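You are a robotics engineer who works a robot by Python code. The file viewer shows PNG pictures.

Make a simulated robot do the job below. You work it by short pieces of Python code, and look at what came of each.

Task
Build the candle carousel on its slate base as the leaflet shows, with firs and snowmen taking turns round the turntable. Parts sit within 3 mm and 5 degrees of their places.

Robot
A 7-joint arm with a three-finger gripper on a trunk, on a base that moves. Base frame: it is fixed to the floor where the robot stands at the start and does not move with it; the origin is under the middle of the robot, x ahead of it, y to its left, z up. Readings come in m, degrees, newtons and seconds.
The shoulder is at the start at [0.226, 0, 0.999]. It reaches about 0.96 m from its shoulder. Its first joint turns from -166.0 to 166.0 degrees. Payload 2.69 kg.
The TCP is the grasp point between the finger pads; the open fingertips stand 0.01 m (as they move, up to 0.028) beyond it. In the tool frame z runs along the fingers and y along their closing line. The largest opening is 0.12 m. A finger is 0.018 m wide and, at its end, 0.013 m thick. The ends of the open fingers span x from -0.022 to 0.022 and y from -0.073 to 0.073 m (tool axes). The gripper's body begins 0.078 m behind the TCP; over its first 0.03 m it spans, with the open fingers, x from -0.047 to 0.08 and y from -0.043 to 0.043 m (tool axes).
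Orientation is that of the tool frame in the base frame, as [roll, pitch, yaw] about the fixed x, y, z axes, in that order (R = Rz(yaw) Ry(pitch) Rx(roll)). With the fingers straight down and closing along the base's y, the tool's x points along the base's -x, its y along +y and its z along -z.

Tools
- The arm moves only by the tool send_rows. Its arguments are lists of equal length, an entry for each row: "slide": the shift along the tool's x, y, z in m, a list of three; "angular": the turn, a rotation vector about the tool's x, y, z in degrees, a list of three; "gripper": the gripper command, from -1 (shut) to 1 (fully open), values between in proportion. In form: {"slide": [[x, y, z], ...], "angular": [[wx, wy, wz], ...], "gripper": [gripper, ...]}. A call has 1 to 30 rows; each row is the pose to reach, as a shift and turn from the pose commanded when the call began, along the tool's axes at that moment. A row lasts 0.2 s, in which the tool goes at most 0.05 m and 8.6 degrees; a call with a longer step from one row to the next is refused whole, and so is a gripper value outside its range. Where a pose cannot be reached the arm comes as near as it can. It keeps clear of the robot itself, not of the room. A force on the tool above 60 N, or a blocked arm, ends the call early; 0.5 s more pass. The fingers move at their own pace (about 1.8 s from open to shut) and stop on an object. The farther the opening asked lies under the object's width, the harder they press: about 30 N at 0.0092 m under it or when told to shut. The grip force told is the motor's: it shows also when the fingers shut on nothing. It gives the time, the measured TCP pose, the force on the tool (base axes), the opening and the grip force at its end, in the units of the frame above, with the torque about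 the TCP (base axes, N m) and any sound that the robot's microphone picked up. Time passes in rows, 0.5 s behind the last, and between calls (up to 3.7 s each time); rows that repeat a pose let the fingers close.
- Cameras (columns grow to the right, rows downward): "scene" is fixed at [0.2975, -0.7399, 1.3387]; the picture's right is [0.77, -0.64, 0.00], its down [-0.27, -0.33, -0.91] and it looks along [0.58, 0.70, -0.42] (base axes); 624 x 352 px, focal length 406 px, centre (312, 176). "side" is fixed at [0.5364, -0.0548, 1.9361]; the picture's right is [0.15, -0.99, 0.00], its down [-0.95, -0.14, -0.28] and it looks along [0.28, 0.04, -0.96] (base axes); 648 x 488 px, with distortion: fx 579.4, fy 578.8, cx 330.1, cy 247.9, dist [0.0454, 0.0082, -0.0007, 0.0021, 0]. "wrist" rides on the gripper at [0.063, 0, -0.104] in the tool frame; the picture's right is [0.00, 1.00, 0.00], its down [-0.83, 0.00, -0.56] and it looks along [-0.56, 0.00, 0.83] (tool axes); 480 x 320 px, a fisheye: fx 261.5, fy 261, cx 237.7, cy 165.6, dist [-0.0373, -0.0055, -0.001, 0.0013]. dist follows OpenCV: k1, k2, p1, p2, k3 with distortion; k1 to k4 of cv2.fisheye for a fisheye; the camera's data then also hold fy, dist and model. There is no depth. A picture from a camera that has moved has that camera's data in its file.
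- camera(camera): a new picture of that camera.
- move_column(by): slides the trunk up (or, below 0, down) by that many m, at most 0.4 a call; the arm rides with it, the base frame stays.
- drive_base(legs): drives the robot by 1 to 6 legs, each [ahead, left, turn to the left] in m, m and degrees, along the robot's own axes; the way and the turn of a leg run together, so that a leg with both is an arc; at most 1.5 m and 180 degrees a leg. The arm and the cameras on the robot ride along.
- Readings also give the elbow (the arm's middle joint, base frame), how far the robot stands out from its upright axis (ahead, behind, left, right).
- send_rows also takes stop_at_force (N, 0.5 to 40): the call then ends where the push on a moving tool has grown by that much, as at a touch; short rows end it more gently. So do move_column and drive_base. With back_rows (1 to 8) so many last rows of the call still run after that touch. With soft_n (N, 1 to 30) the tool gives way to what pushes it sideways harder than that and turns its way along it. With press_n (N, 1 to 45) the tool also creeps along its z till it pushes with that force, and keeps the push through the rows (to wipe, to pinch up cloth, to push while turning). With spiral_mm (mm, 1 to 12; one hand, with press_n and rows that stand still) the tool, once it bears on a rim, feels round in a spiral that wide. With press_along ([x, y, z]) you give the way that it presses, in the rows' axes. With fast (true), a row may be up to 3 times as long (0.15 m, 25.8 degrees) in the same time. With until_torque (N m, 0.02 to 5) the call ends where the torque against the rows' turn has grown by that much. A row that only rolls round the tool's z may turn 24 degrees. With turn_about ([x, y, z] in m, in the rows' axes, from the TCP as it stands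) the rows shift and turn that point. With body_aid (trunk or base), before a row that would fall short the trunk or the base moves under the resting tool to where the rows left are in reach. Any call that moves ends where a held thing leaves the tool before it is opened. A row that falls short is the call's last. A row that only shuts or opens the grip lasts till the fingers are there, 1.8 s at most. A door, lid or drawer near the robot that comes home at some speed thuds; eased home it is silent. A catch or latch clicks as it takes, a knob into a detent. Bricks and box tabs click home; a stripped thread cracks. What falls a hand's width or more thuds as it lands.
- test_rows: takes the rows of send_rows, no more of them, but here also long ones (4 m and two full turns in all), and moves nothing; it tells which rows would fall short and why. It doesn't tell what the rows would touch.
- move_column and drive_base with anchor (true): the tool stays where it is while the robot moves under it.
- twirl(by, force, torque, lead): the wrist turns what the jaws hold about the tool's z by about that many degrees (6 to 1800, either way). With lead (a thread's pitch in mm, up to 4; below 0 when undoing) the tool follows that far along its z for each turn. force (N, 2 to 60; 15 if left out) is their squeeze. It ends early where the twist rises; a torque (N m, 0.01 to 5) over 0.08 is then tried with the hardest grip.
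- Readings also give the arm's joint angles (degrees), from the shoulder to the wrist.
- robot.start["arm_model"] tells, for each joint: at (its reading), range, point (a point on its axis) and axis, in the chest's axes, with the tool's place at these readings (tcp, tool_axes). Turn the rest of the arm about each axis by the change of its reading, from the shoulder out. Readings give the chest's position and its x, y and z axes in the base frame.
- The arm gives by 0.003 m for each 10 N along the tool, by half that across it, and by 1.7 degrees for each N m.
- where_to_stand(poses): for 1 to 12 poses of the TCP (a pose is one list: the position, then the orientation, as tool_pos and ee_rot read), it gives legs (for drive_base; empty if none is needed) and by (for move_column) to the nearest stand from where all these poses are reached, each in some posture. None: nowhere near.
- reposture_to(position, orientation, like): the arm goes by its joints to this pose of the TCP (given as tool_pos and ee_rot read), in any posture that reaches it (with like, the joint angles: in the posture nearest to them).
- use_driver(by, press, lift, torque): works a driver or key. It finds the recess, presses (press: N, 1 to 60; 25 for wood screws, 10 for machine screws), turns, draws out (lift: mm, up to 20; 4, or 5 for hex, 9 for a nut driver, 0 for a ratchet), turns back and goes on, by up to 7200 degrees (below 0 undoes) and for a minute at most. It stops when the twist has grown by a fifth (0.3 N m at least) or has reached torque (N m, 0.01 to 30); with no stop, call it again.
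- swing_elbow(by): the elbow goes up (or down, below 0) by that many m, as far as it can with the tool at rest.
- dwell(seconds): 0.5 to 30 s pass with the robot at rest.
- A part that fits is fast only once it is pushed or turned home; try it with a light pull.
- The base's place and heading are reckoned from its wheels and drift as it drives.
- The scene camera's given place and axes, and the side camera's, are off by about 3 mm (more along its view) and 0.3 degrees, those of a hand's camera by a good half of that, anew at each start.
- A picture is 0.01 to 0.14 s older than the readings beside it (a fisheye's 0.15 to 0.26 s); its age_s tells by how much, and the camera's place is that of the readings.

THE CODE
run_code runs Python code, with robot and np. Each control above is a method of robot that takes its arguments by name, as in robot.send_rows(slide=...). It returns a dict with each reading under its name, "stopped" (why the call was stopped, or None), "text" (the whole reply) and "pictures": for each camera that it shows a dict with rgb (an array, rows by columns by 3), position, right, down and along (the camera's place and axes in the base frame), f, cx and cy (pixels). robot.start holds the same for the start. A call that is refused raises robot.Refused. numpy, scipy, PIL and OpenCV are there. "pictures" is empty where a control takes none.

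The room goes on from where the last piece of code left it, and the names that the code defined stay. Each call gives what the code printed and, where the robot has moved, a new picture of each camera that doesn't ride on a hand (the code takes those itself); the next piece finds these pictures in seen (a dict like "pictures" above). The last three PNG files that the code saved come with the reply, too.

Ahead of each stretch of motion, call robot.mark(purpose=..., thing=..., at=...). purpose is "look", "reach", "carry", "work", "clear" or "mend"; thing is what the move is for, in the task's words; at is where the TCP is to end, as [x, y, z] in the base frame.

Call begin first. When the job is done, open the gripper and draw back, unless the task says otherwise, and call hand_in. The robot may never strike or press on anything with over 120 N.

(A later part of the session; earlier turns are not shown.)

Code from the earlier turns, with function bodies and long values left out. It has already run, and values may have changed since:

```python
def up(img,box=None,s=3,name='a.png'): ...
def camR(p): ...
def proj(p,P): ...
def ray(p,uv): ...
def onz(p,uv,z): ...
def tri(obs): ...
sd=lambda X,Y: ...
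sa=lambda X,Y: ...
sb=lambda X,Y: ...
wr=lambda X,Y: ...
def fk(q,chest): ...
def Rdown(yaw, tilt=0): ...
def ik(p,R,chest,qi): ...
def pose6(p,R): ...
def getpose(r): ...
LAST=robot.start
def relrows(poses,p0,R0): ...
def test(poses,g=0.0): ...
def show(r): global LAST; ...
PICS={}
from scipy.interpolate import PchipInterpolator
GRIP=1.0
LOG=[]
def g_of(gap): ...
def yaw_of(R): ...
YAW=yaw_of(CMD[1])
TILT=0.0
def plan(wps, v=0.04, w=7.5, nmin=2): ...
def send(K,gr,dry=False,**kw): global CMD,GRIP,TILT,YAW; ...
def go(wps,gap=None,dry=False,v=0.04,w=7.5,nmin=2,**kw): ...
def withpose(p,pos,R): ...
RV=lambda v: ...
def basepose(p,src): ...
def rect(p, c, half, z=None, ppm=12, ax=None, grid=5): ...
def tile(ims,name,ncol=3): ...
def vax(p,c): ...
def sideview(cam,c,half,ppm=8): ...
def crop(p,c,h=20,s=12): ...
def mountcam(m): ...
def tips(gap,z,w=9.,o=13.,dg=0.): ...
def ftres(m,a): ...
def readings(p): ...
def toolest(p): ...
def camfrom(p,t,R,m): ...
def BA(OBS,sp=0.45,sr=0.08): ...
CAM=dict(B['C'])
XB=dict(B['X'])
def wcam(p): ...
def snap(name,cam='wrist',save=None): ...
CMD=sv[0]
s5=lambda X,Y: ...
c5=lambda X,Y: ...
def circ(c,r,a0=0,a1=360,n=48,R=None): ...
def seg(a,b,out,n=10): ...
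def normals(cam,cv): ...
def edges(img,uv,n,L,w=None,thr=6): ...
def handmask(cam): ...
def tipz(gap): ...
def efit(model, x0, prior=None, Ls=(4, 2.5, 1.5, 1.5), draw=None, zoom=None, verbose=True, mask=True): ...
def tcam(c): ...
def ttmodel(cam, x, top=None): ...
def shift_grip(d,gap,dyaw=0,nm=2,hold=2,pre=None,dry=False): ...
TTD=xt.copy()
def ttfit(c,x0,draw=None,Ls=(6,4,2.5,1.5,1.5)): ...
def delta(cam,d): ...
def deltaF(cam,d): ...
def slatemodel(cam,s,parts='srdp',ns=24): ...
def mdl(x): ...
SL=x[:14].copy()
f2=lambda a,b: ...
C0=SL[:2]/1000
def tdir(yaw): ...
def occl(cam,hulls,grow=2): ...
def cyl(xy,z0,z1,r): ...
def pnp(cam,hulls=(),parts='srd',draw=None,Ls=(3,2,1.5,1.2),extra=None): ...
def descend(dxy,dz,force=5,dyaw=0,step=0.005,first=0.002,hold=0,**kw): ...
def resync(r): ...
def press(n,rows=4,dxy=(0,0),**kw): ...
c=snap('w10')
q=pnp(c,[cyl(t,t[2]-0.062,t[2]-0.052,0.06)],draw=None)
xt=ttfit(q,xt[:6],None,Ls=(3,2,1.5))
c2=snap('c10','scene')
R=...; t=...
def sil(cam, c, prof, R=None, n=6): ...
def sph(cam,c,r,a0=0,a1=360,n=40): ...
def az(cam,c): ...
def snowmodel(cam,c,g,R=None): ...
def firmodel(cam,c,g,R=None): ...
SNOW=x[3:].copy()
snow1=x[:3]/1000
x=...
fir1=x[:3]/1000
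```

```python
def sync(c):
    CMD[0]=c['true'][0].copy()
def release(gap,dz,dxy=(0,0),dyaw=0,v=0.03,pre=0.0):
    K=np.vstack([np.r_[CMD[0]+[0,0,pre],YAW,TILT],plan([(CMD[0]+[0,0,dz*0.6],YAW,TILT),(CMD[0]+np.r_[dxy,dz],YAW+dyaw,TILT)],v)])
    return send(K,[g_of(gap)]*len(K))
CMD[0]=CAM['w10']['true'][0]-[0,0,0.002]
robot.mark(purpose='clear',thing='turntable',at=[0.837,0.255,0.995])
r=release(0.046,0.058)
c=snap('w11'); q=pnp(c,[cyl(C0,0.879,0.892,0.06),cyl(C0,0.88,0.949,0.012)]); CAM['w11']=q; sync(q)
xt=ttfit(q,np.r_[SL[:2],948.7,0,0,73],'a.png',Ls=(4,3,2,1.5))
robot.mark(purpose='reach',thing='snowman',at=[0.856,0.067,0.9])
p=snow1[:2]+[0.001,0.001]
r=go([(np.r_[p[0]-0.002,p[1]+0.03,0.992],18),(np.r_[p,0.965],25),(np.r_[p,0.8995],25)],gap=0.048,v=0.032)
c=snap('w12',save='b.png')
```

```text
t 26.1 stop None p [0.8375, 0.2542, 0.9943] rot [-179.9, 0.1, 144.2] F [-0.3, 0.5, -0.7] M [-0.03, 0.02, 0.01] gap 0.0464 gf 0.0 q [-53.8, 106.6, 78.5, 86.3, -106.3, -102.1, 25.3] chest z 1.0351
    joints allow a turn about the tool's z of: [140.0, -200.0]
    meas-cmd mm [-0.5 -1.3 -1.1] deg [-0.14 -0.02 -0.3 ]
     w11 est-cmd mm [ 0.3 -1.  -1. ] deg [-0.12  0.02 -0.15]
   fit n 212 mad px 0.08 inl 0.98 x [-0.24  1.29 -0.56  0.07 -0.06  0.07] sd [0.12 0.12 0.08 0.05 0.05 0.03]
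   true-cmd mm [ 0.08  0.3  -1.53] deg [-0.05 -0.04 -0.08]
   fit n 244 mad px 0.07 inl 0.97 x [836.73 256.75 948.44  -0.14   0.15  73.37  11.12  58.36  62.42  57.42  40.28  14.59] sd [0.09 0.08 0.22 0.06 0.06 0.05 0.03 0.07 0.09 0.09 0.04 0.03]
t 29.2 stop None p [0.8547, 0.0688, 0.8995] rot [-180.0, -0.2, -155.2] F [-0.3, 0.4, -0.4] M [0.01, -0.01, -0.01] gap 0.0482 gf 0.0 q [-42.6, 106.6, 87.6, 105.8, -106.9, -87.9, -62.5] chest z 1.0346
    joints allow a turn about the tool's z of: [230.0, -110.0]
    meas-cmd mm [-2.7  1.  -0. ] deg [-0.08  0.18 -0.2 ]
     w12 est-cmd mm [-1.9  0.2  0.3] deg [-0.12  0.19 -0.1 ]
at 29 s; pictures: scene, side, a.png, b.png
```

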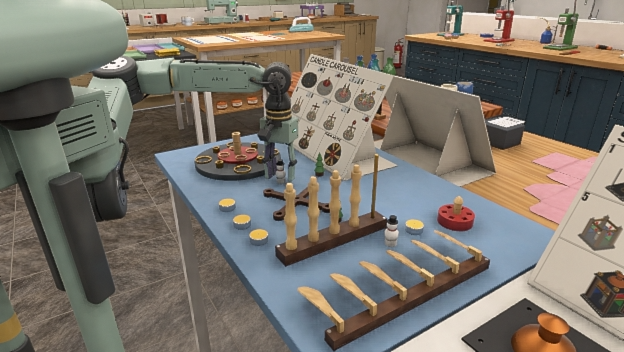

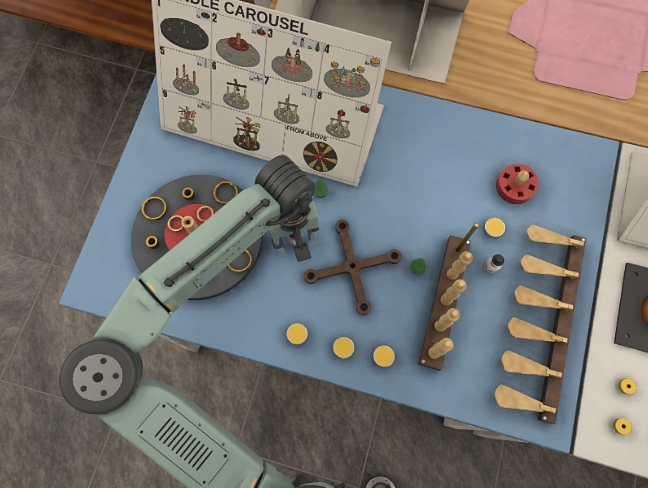

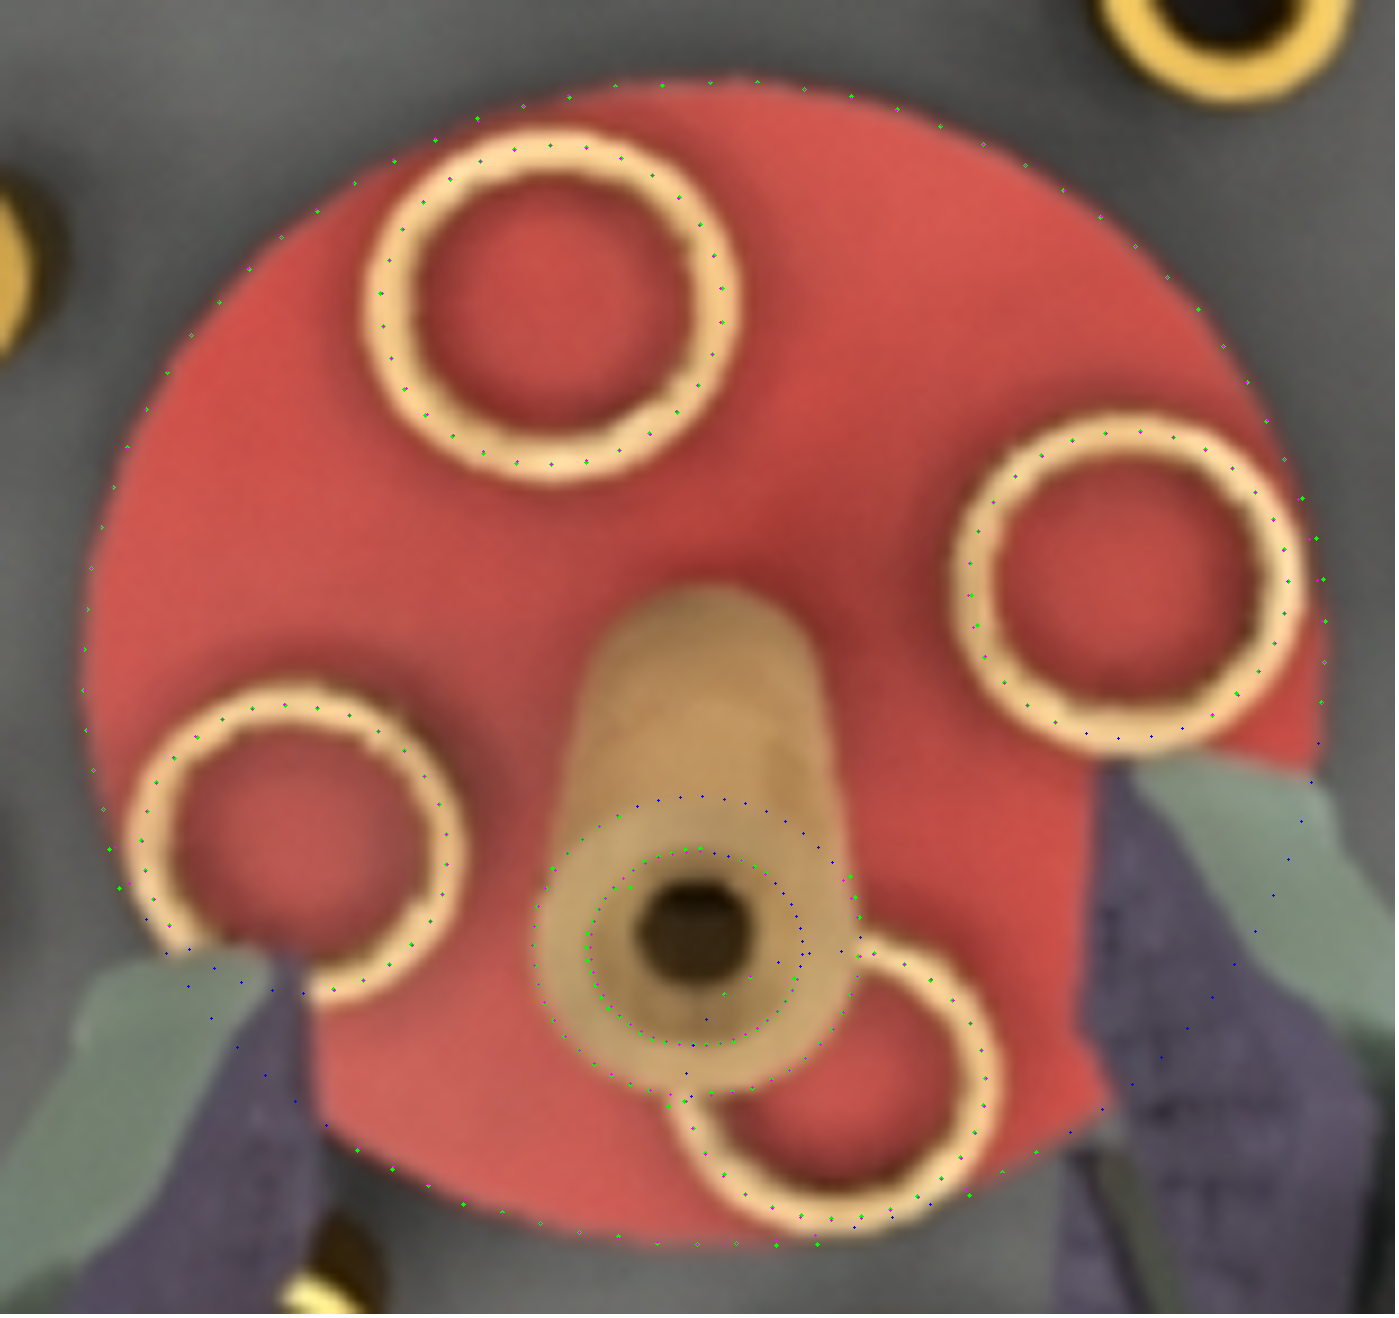

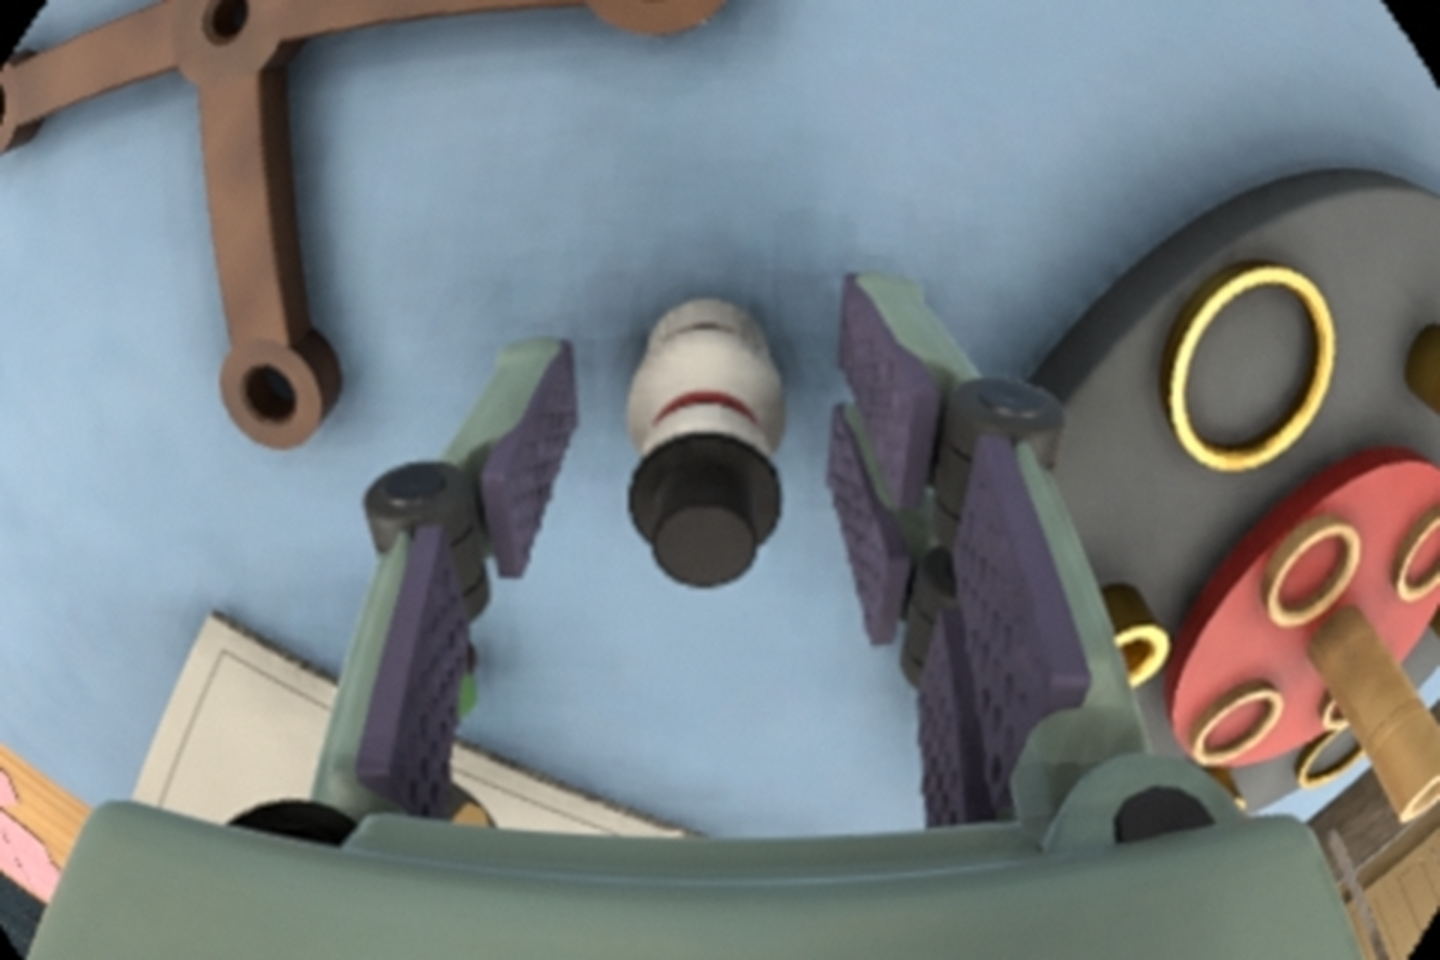

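```python
ZT=0.8578; TTX=xt.copy()
x=efit(lambda x:snowmodel(c,x[:3]/1000,x[3:]),np.r_[snow1*1000,SNOW],np.array([3,3,.3,.5,.3,1,.3,1,.3,1]),Ls=(5,3,2,1.5),draw='a.png')
SNOW=x[3:].copy(); t,R=c['true']; d=R.T@(x[:3]/1000-t); print('foot in tool',d*1000)
```

```text
fit n 81 mad px 0.16 inl 0.95 x [855.87  68.78 857.81  12.04  13.74  24.79  10.95  53.27   6.83  63.54] sd [0.19 0.08 0.29 0.12 0.07 0.39 0.05 0.26 0.11 0.29]
foot in tool [-0.7854  0.5021 41.9443]
at 29 s; pictures: a.png
```

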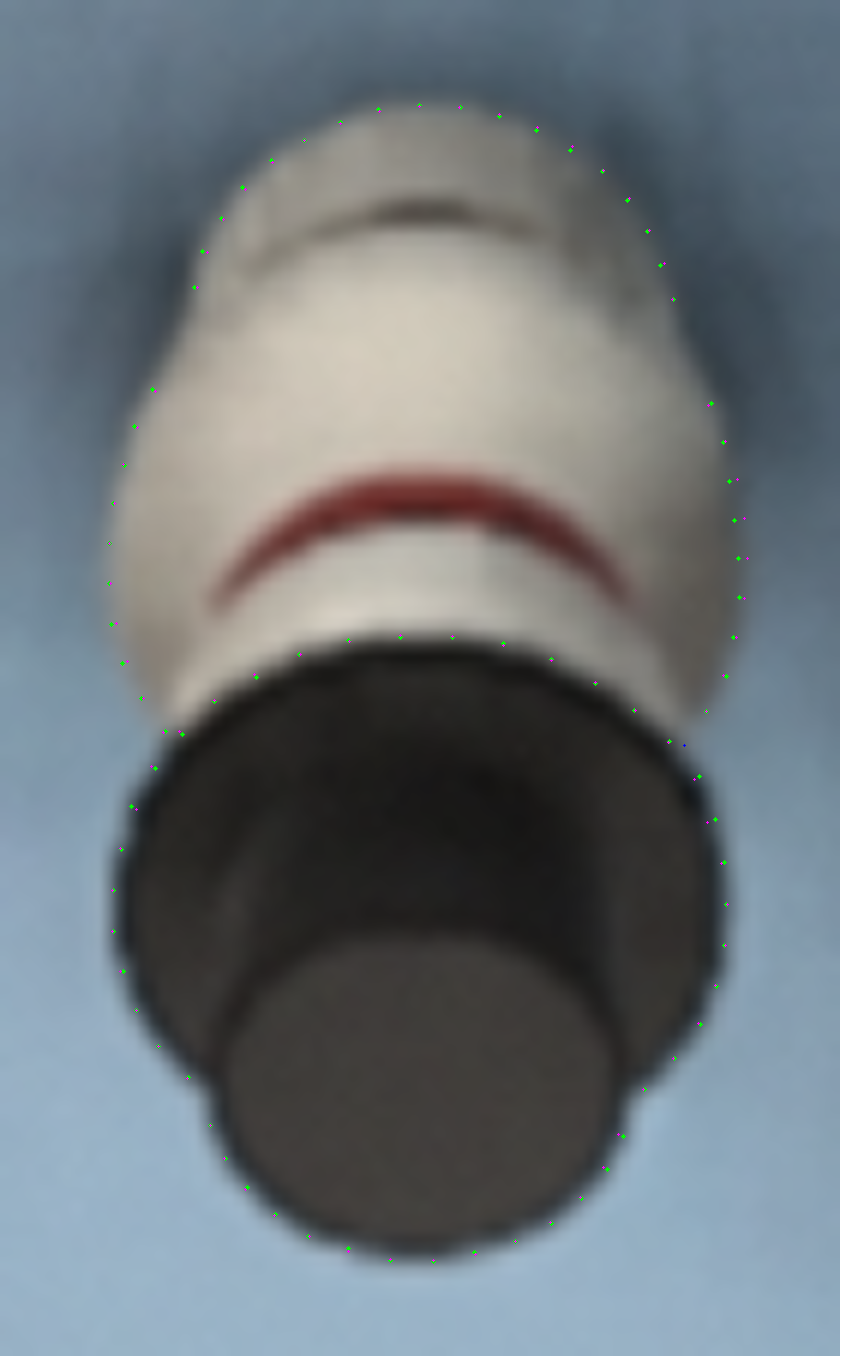

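```python
sync(c)
def centre(c,foot_tool,gap,y0=0.0003,x0=0.0,dz=0,dyaw=0,**kw):
    t,R=c['true']; d=R@np.array([foot_tool[0]-x0,foot_tool[1]-y0,0]); d[2]=dz
    return shift_grip(d,gap,dyaw=dyaw,**kw)
r=centre(c,d,0.021,nm=1)
def heldfit(c,model,g,foot,draw=None,Ls=(4,2.5,1.5,1.5),pr=(2,2,.4,3,3)):
    # pose of the held part in the tool frame: foot (mm) and lean
    tc=tcam(c); FL=np.diag([-1.,1,-1])
    q=withpose(tc,FL@tc['position'],FL@camR(tc))
    x=efit(lambda x:model(q,FL@x[:3]/1000,g,RV([x[3],x[4],0])),np.r_[np.array(foot)*1000,0,0],np.array(pr),Ls=Ls,draw=draw)
    return x[:3]/1000,FL@RV([x[3],x[4],0])[:,2]
c=snap('w13'); foot,ax=heldfit(c,snowmodel,SNOW,[0,0.0003,d[2]],'a.png')
def ringpos(k,X=None):
    X=TTX if X is None else X; a=np.radians(X[5]+90*k); return (X[:3]+RV([X[3],X[4],0])@np.array([X[10]*np.cos(a),X[10]*np.sin(a),-X[9]]))/1000
robot.mark(purpose='carry',thing='snowman',at=list(np.round(ringpos(0)+[0,0,0.037],4)))
yw=TTX[5]; tg=ringpos(0)+[0,0,0.008]-Rdown(yw)@foot; p0=CMD[0].copy()
r=go([(p0+[0,0,0.04],27),(np.r_[p0[:2]*0.7+tg[:2]*0.3,1.005],40),(np.r_[tg[:2],1.0],yw),(tg,yw)],v=0.034)
c=snap('w14',save='b.png')
```

```text
t 30.2 stop None p [0.8567, 0.068, 0.8996] rot [-180.0, -0.2, -155.2] F [-0.3, -0.2, 0.5] M [0.04, 0.02, 0.01] gap 0.0257 gf 10.7 q [-42.6, 106.6, 87.6, 105.7, -106.8, -87.9, -62.3] chest z 1.0346
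    mean force: [0.27, 0.34, 0.06] | joints allow a turn about the tool's z of: [230.0, -110.0]
    meas-cmd mm [ 0.6 -0.6 -0.2] deg [-0.08  0.18 -0.2 ]
     w13 est-cmd mm [ 0.5 -0.  -0.4] deg [-0.14  0.2  -0.15]
   fit n 43 mad px 0.1 inl 1.0 x [ 0.03  0.3  40.87 -0.18 -0.11] sd [0.1  0.09 0.18 0.1  0.11]
t 33.2 stop None p [0.8497, 0.2941, 0.9407] rot [-180.0, -0.1, -106.9] F [-0.3, 0.8, -0.8] M [-0.03, -0.06, -0.01] gap 0.0257 gf 11.2 q [-53.4, 108.9, 90.4, 81.9, -109.0, -92.3, -76.5] chest z 1.0341
    joints allow a turn about the tool's z of: [250.0, -100.0]
    meas-cmd mm [ 1.3 -1.1  0.9] deg [-0.1   0.03 -0.27]
     w14 est-cmd mm [1.6 0.2 1. ] deg [-0.19  0.02 -0.15]
at 33 s; pictures: scene, side, a.png, b.png
```

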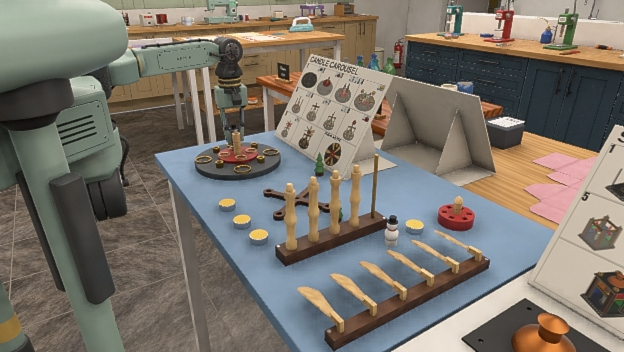

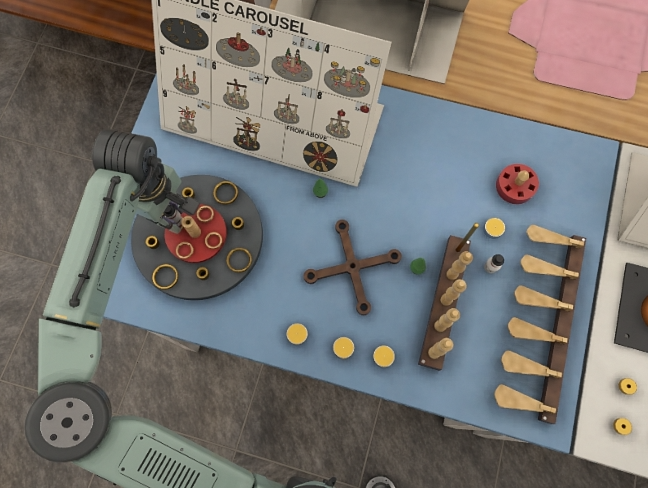

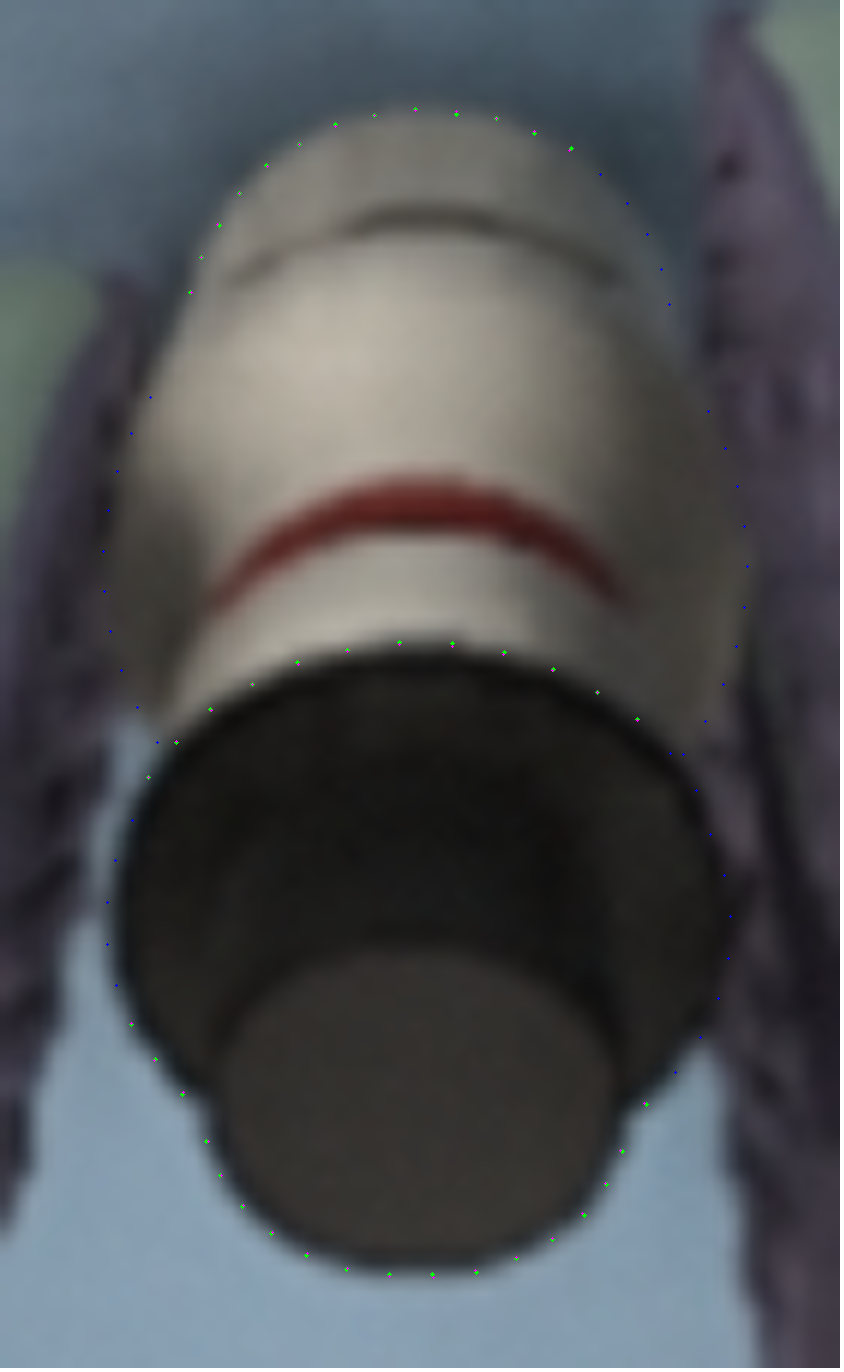

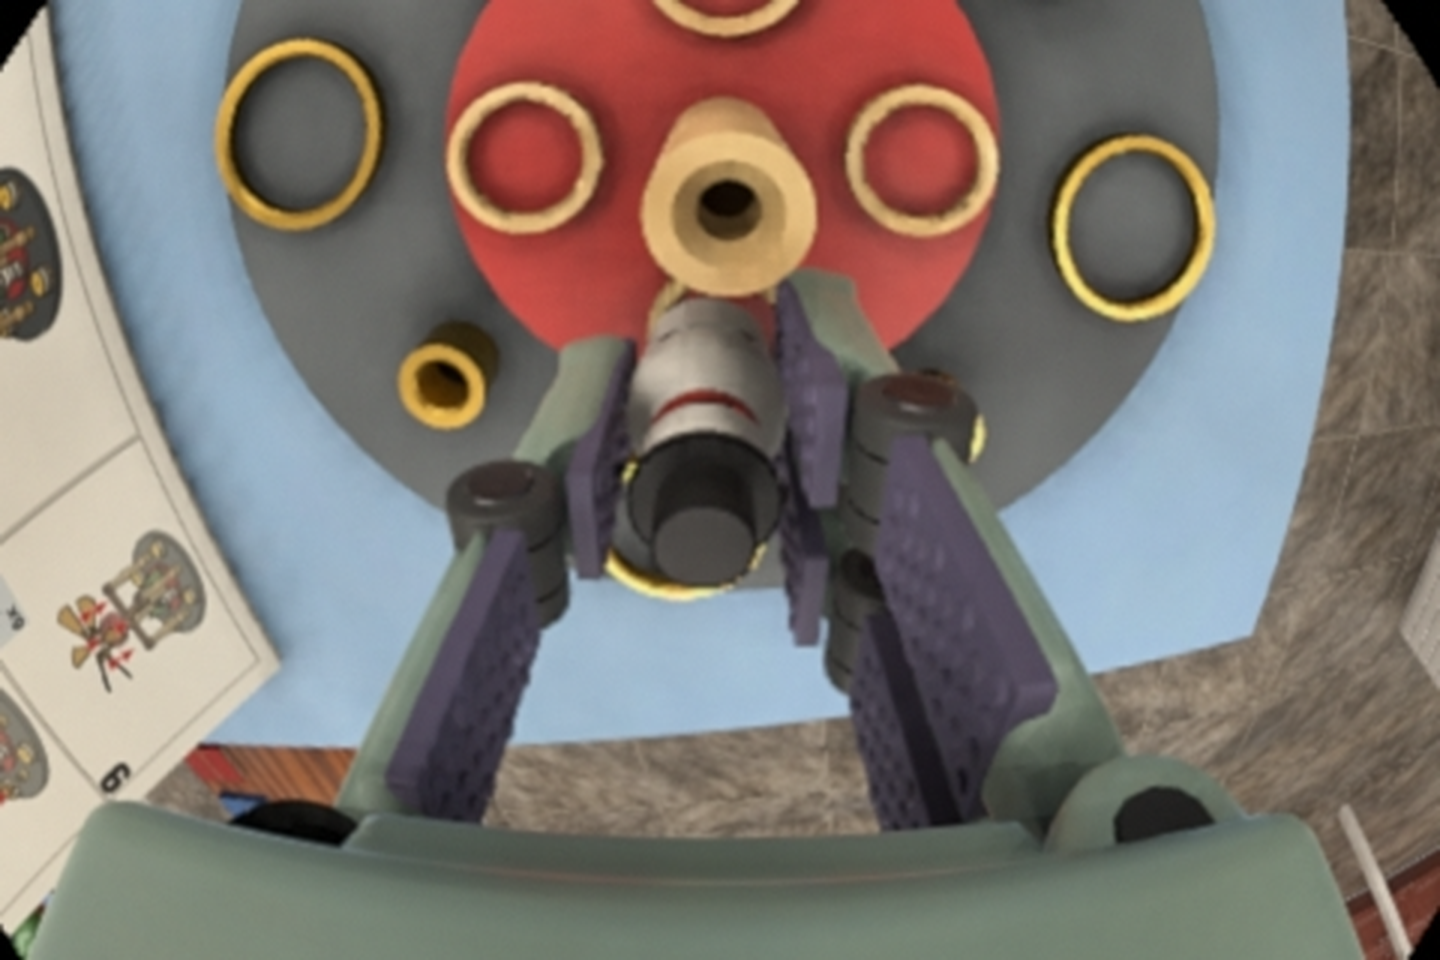

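```python
FIGS=[]
def heldhull(c,r,z0,z1):
    t,R=c['true']; return np.vstack([circ(t+R@np.array([0,0,z]),r,R=R,n=24)[0] for z in(z0,z1)])
def look_tt(c,hull=(),draw=None):
    global TTX
    H=list(hull)+FIGS
    q=pnp(c,[cyl(C0,0.879,0.892,0.06),cyl(C0,0.88,0.949,0.012)]+H+OTHER,parts=PARTS)
    q2=dict(q); q2['occ']=occl(q,H+[cyl(C0,0.886,0.935,0.011)],1)
    q3=dict(q); q3['occ']=occl(q,H,1) if H else None
    def mdl(x):
        o=ttmodel(q2,x); o[0]=(q3,)+o[0][1:]; return [o[0]]+o[2:]
    x=TTD.copy(); x[:6]=TTX[:6]; x[11]=14.8
    TTX=efit(mdl,x,np.array([1,1,.4,.4,.4,5,.05,.1,.1,.1,.05,.3]),Ls=(4,2.5,1.5,1.5),draw=draw)
    return q
OTHER=[];PARTS='srd'
q=look_tt(c,[heldhull(c,0.015,-0.022,0.042)],'a.png')
def snowmodel2(cam,c,g,R=None):
    o=snowmodel(cam,c,g,R); return [(a,b,None) for a,b,w in o]
f2,ax=heldfit(c,snowmodel2,SNOW,foot,'b.png',pr=(1,1,.3,2,2))
t,R=q['true']; fw=t+R@f2; print('foot',fw,'ring',ringpos(0),'off',(fw-ringpos(0))*1000)
```

```text
fit n 135 mad px 0.07 inl 0.99 x [ 0.74 -1.76  2.68 -0.02  0.02  0.07] sd [0.11 0.09 0.07 0.06 0.05 0.03]
   true-cmd mm [ 2.29 -1.57  3.65] deg [-0.22  0.04 -0.08]
   fit n 146 mad px 0.1 inl 0.97 x [836.08 256.97 948.32  -0.12  -0.15  73.4   11.13  58.4   62.43  57.42  40.24  15.08] sd [0.03 0.05 0.16 0.05 0.03 0.05 0.03 0.07 0.1  0.09 0.04 0.03]
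   fit n 39 mad px 0.27 inl 0.74 x [ 1.17 -0.14 40.75 -0.56  0.91] sd [0.15 0.15 0.19 0.17 0.15]
foot [0.8505 0.2923 0.9027] ring [0.8477 0.2954 0.8908] off [ 2.7441 -3.1546 11.8253]
at 33 s; pictures: a.png, b.png
```

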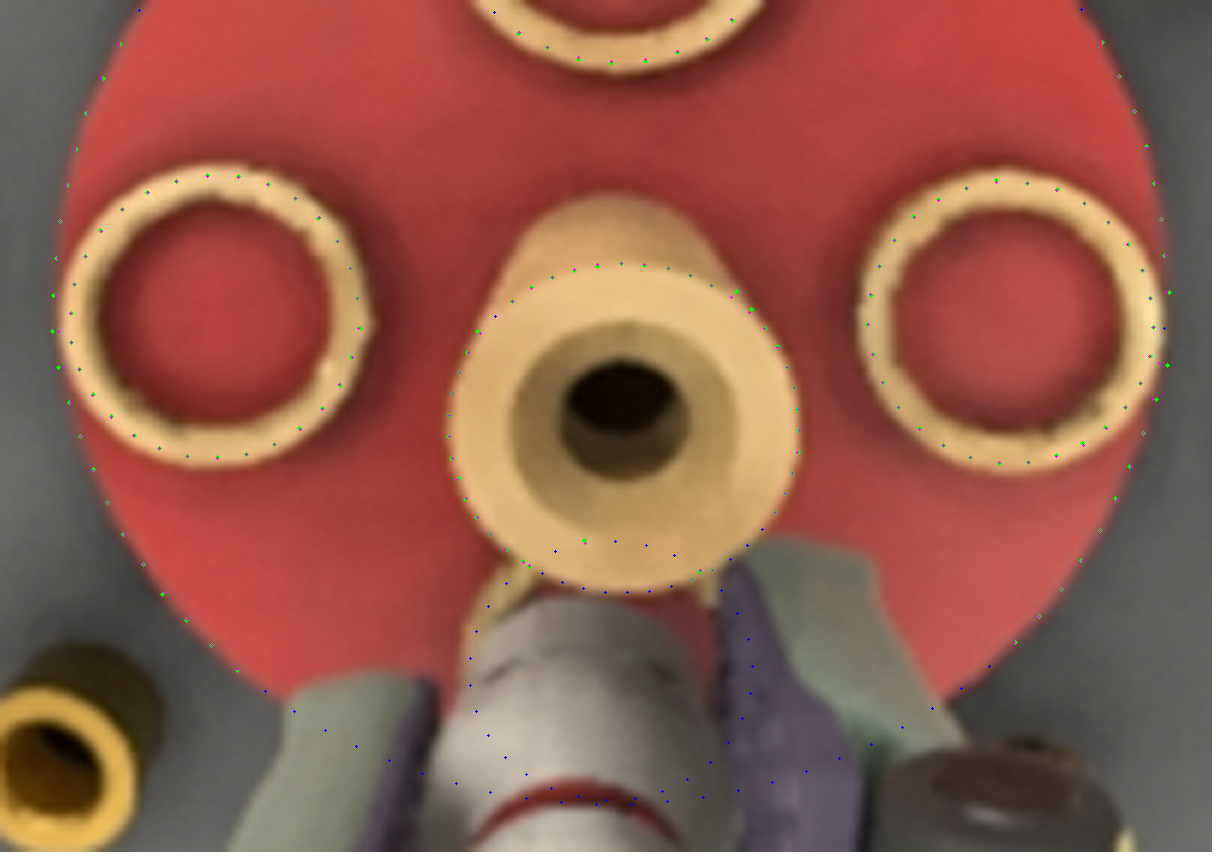

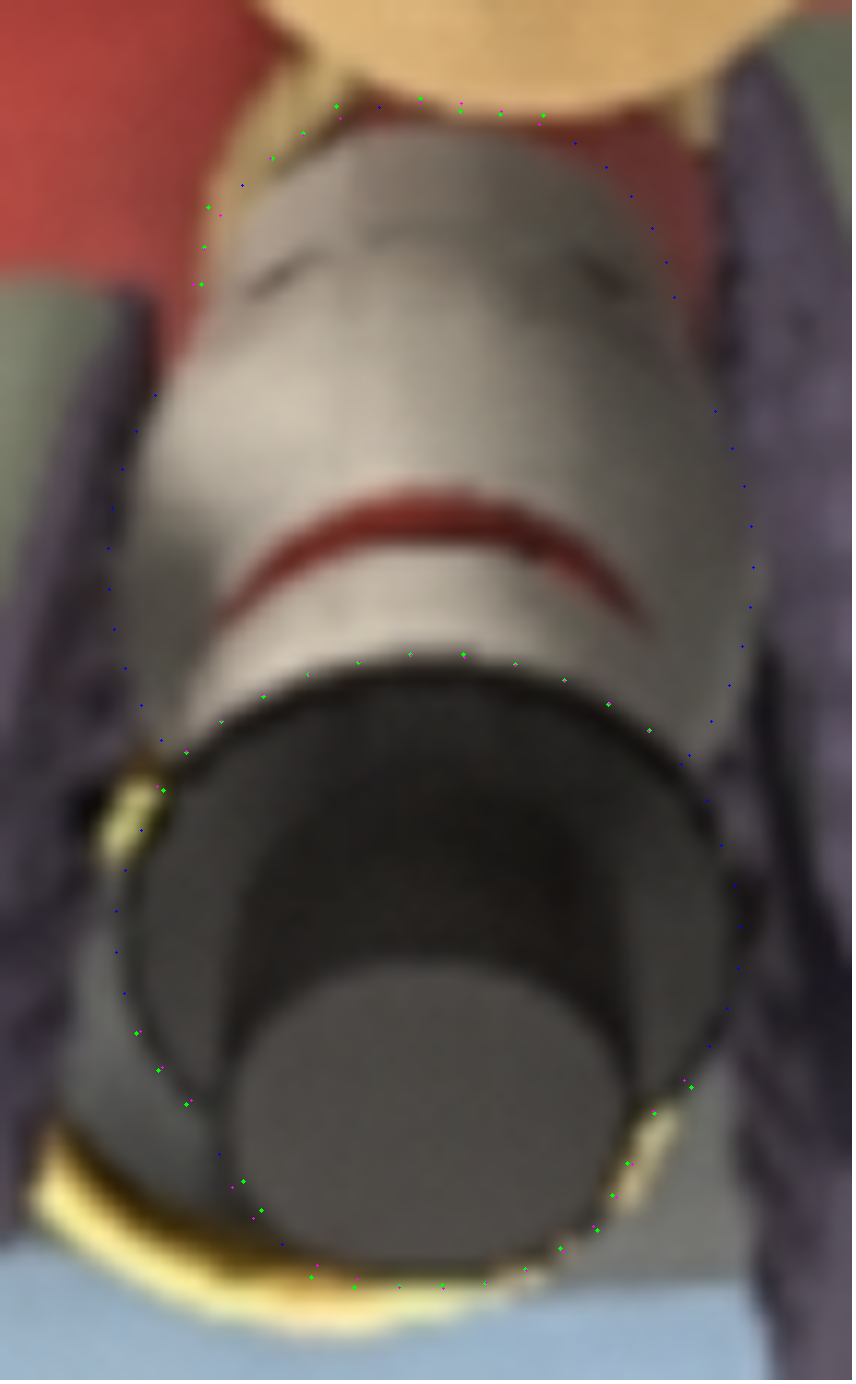

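```python
print(PICS['w14']['age_s'],[ (n,PICS[n]['age_s']) for n in('w8','w9','w10','w11','w12','w13')])
r=robot.camera(camera='wrist'); print(r['text'])
c=snap('w14b'); print(c['age_s']); q=look_tt(c,[heldhull(c,0.015,-0.022,0.042)])
r=show(robot.dwell(seconds=0.5))
c=snap('w14c'); print(c['age_s']); q=look_tt(c,[heldhull(c,0.015,-0.022,0.042)])
t,R=q['true']; fw=t+R@foot; print('foot',fw,'ring',ringpos(0),'off',(fw-ringpos(0))*1000)
```

```text
0.201 [('w8', 0.201), ('w9', 0.193), ('w10', 0.223), ('w11', 0.22), ('w12', 0.209), ('w13', 0.212)]
taken
     w14b est-cmd mm [1.6 0.2 1. ] deg [-0.19  0.02 -0.15]
0.201
   fit n 135 mad px 0.07 inl 0.99 x [ 0.74 -1.75  2.66 -0.03  0.01  0.07] sd [0.11 0.09 0.07 0.06 0.05 0.03]
   true-cmd mm [ 2.29 -1.56  3.63] deg [-0.22  0.04 -0.08]
   fit n 146 mad px 0.1 inl 0.97 x [836.08 256.99 948.27  -0.13  -0.15  73.41  11.13  58.41  62.43  57.42  40.25  15.09] sd [0.03 0.05 0.16 0.05 0.03 0.05 0.03 0.07 0.1  0.09 0.04 0.03]
t 33.7 stop None p [0.8497, 0.2939, 0.9412] rot [-180.0, -0.1, -106.9] F [0.3, -0.4, -1.0] M [0.0, 0.02, -0.01] gap 0.0257 gf 10.6 q [-53.4, 109.0, 90.4, 81.9, -109.1, -92.3, -76.5] chest z 1.0341
    mean force: [-0.28, 0.13, -0.01]
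     w14c est-cmd mm [ 1.4 -0.7  1.6] deg [-0.18 -0.02 -0.16]
0.209
   fit n 135 mad px 0.08 inl 0.99 x [ 0.89 -0.42 -0.89 -0.04  0.01  0.08] sd [0.1  0.09 0.07 0.06 0.05 0.03]
   true-cmd mm [ 2.33 -1.11  0.71] deg [-0.22 -0.01 -0.08]
   fit n 143 mad px 0.1 inl 0.94 x [836.01 256.88 948.35  -0.09  -0.18  73.43  11.14  58.4   62.44  57.4   40.25  15.1 ] sd [0.03 0.05 0.16 0.05 0.03 0.05 0.03 0.07 0.1  0.09 0.04 0.03]
foot [0.8505 0.2939 0.8996] ring [0.8477 0.2954 0.8909] off [ 2.7914 -1.4216  8.6833]
at 34 s; pictures: scene, side
```

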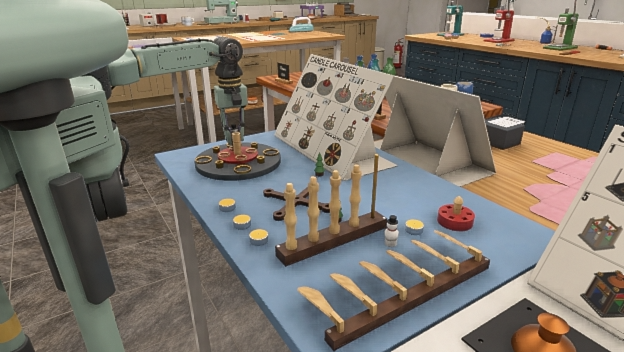

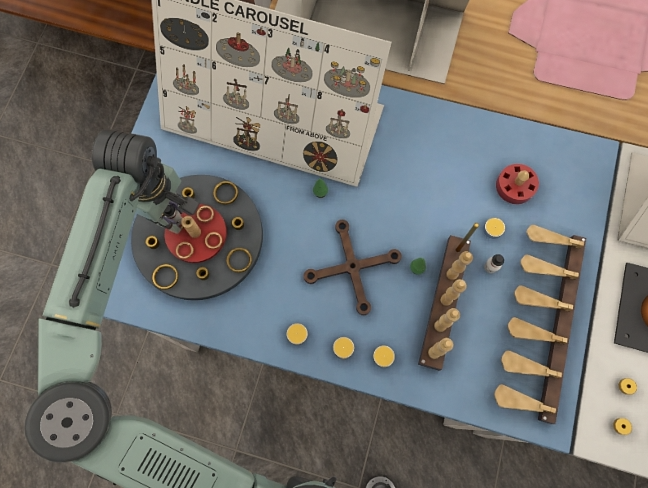

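```python
def plan(wps,v=0.04,w=7.5,nmin=2):
    K=[np.r_[CMD[0],YAW,TILT]]+[np.r_[a[0],a[1],a[2] if len(a)>2 else 0.0] for a in wps]; K=np.array(K)
    def cost(D): return np.maximum(np.linalg.norm(D[:,:3],axis=1)/v,np.linalg.norm(D[:,3:],axis=1)/w)
    s=np.r_[0,np.cumsum(cost(np.diff(K,axis=0))+1e-6)]
    f=PchipInterpolator(s,K,axis=0) if len(K)>2 else (lambda t:K[0]+np.outer(t/s[-1],K[1]-K[0]))
    D=f(np.linspace(0,s[-1],600)); c=np.r_[0,np.cumsum(cost(np.diff(D,axis=0))+1e-9)]
    L=c[-1]; n=max(nmin,2)
    def prof(n): return np.minimum(np.minimum(1,np.arange(1,n+1)/2.5),np.interp(np.arange(n,0,-1),[1,2,3,4],[.1,.4,.75,1]))
    while L/prof(n).sum()>1.0: n+=1
    sp=prof(n); u=np.cumsum(sp)/sp.sum()*L
    return np.array([np.interp(u,c,D[:,j]) for j in range(5)]).T
def settle(name,save=None):
    r=robot.dwell(seconds=0.5); globals()['LAST']=r; print('    rest F',r.get('mean force'),'gap',r['finger_gap']); return snap(name,save=save)
sync(q)
off=fw-ringpos(0)
r=descend(-off[:2],0.0165,force=2.5,step=0.003,first=0.001)
c=snap('w15'); q=look_tt(c,[heldhull(c,0.015,-0.022,0.042)]); t,R=q['true']; fw=t+R@foot; print('foot',fw,'off',(fw-ringpos(0))*1000)
up(c['rgb'],(140,20,340,220),6,'a.png')
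```

```text
t 35.6 stop stopped in row 7: the force on the tool changed by as much as was asked; the commanded pose now lies on the row's line, as far along as the tool got p [0.8469, 0.2966, 0.9286] rot [-179.9, -0.1, -106.9] F [0.6, 0.6, -0.1] M [0.02, -0.02, 0.02] gap 0.0257 gf 10.6 q [-54.2, 107.8, 90.7, 83.2, -108.0, -91.4, -76.7] chest z 1.0343
    joints allow a turn about the tool's z of: [250.0, -100.0] | stopped in row 7: the force on the tool changed by as much as was asked; the commanded pose now lies on the row's line, as far along as the tool got
    meas-cmd mm [-1.   1.1  4.6] deg [-0.12 -0.07 -0.27]
     w15 est-cmd mm [-1.3  2.  -0.1] deg [-0.22 -0.04 -0.18]
   fit n 137 mad px 0.1 inl 0.97 x [ 0.95 -1.34 -1.08 -0.1   0.03  0.01] sd [0.09 0.07 0.06 0.05 0.05 0.03]
   true-cmd mm [-0.39  0.65 -1.15] deg [-0.31 -0.   -0.18]
   fit n 136 mad px 0.11 inl 0.95 x [836.2  257.54 948.41  -0.54  -0.08  74.05  11.13  58.39  62.42  57.44  40.25  15.19] sd [0.03 0.05 0.15 0.05 0.03 0.05 0.03 0.07 0.09 0.09 0.04 0.03]
foot [0.8473 0.296  0.8866] off [-0.0654  0.2506 -4.0457]
at 36 s; pictures: scene, side, a.png
```

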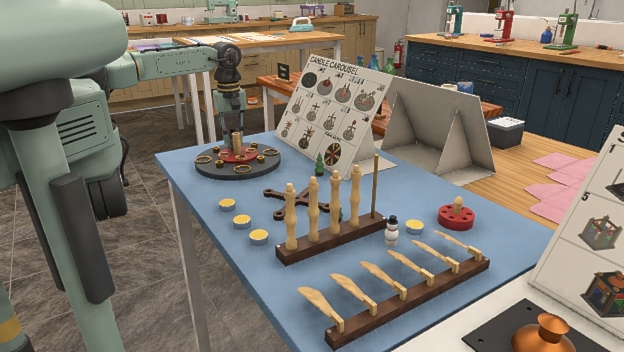

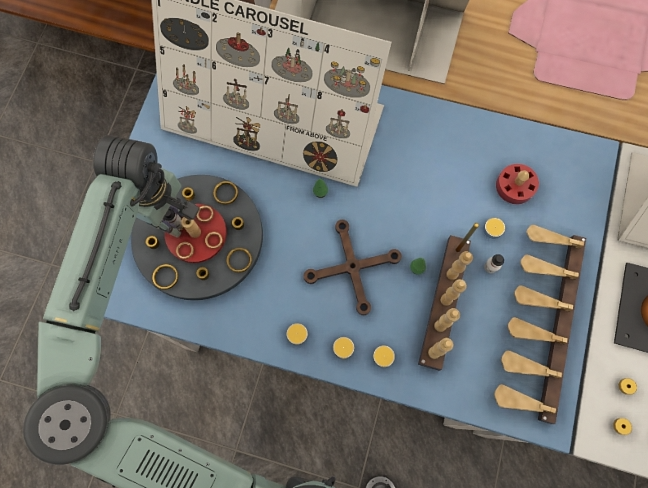

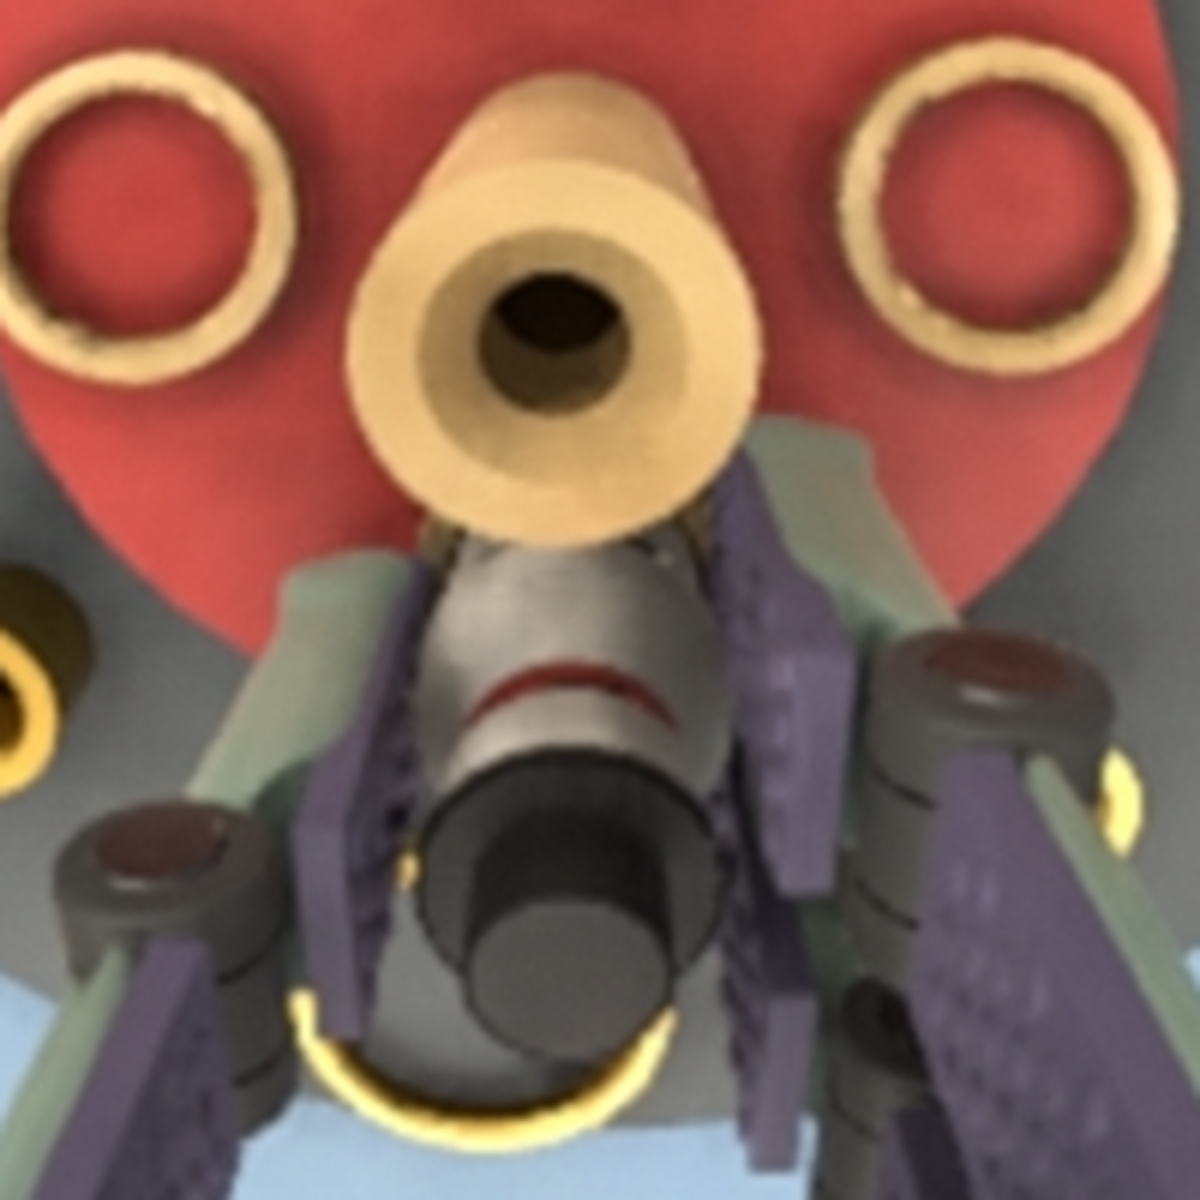

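```python
CMD[0]=np.r_[q['true'][0][:2],CMD[0][2]-0.0008]
FIGS.append(cyl(ringpos(0),0.886,0.951,0.015))
robot.mark(purpose='clear',thing='snowman',at=[0.847,0.296,0.995])
r=release(0.043,0.068)
c=snap('w16',save='a.png')
robot.mark(purpose='reach',thing='fir',at=[0.964,0.036,0.893])
p=fir1[:2]+[0.001,0.001]
r=go([([0.90,0.17,1.005],30),(np.r_[p,0.975],-12),(np.r_[p,0.8935],-12)],gap=0.048,v=0.034)
c=settle('w17',save='b.png')
x=efit(lambda x:firmodel(c,x[:3]/1000,x[3:]),np.r_[fir1[:2]*1000,857.8,12,14.6,13.2,7.9,48,70],np.array([3,3,.3,.3,.3,1,.5,.1,1]),Ls=(5,3,2,1.5),draw='c.png')
t,R=c['true']; d=R.T@(x[:3]/1000-t); print('foot in tool',d*1000)
```

```text
t 37.6 stop None p [0.848, 0.2969, 0.9951] rot [-179.9, -0.1, -106.9] F [-0.2, 0.7, 0.6] M [0.03, 0.02, 0.02] gap 0.0427 gf 0.0 q [-52.9, 112.4, 87.0, 77.9, -111.7, -97.3, -74.7] chest z 1.0344
    joints allow a turn about the tool's z of: [250.0, -100.0]
    meas-cmd mm [ 0.4  0.8 -0.7] deg [-0.12 -0.07 -0.27]
     w16 est-cmd mm [ 0.   1.2 -0.3] deg [-0.2  -0.07 -0.15]
t 41.3 stop None p [0.9644, 0.0361, 0.8938] rot [-179.7, 0.0, 167.9] F [0.3, 0.4, 0.4] M [0.06, 0.0, -0.01] gap 0.0475 gf 0.1 q [-24.4, 101.6, 88.8, 82.3, -101.5, -92.6, -20.6] chest z 1.0339
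    joints allow a turn about the tool's z of: [190.0, -160.0]
    meas-cmd mm [-1.  -0.5  0.3] deg [-0.29  0.06 -0.1 ]
    rest F [-0.2, -0.08, 0.1] gap 0.0475
     w17 est-cmd mm [-1.1  0.1  0.8] deg [-0.26  0.   -0.06]
   fit n 43 mad px 0.13 inl 0.98 x [963.98  36.88 857.82  12.1   14.83  13.36   7.96  48.    69.64] sd [0.27 0.07 0.29 0.23 0.08 0.56 0.14 0.1  0.39]
foot in tool [ 0.38    0.2478 36.4422]
at 42 s; pictures: scene, side, a.png, b.png, c.png
```

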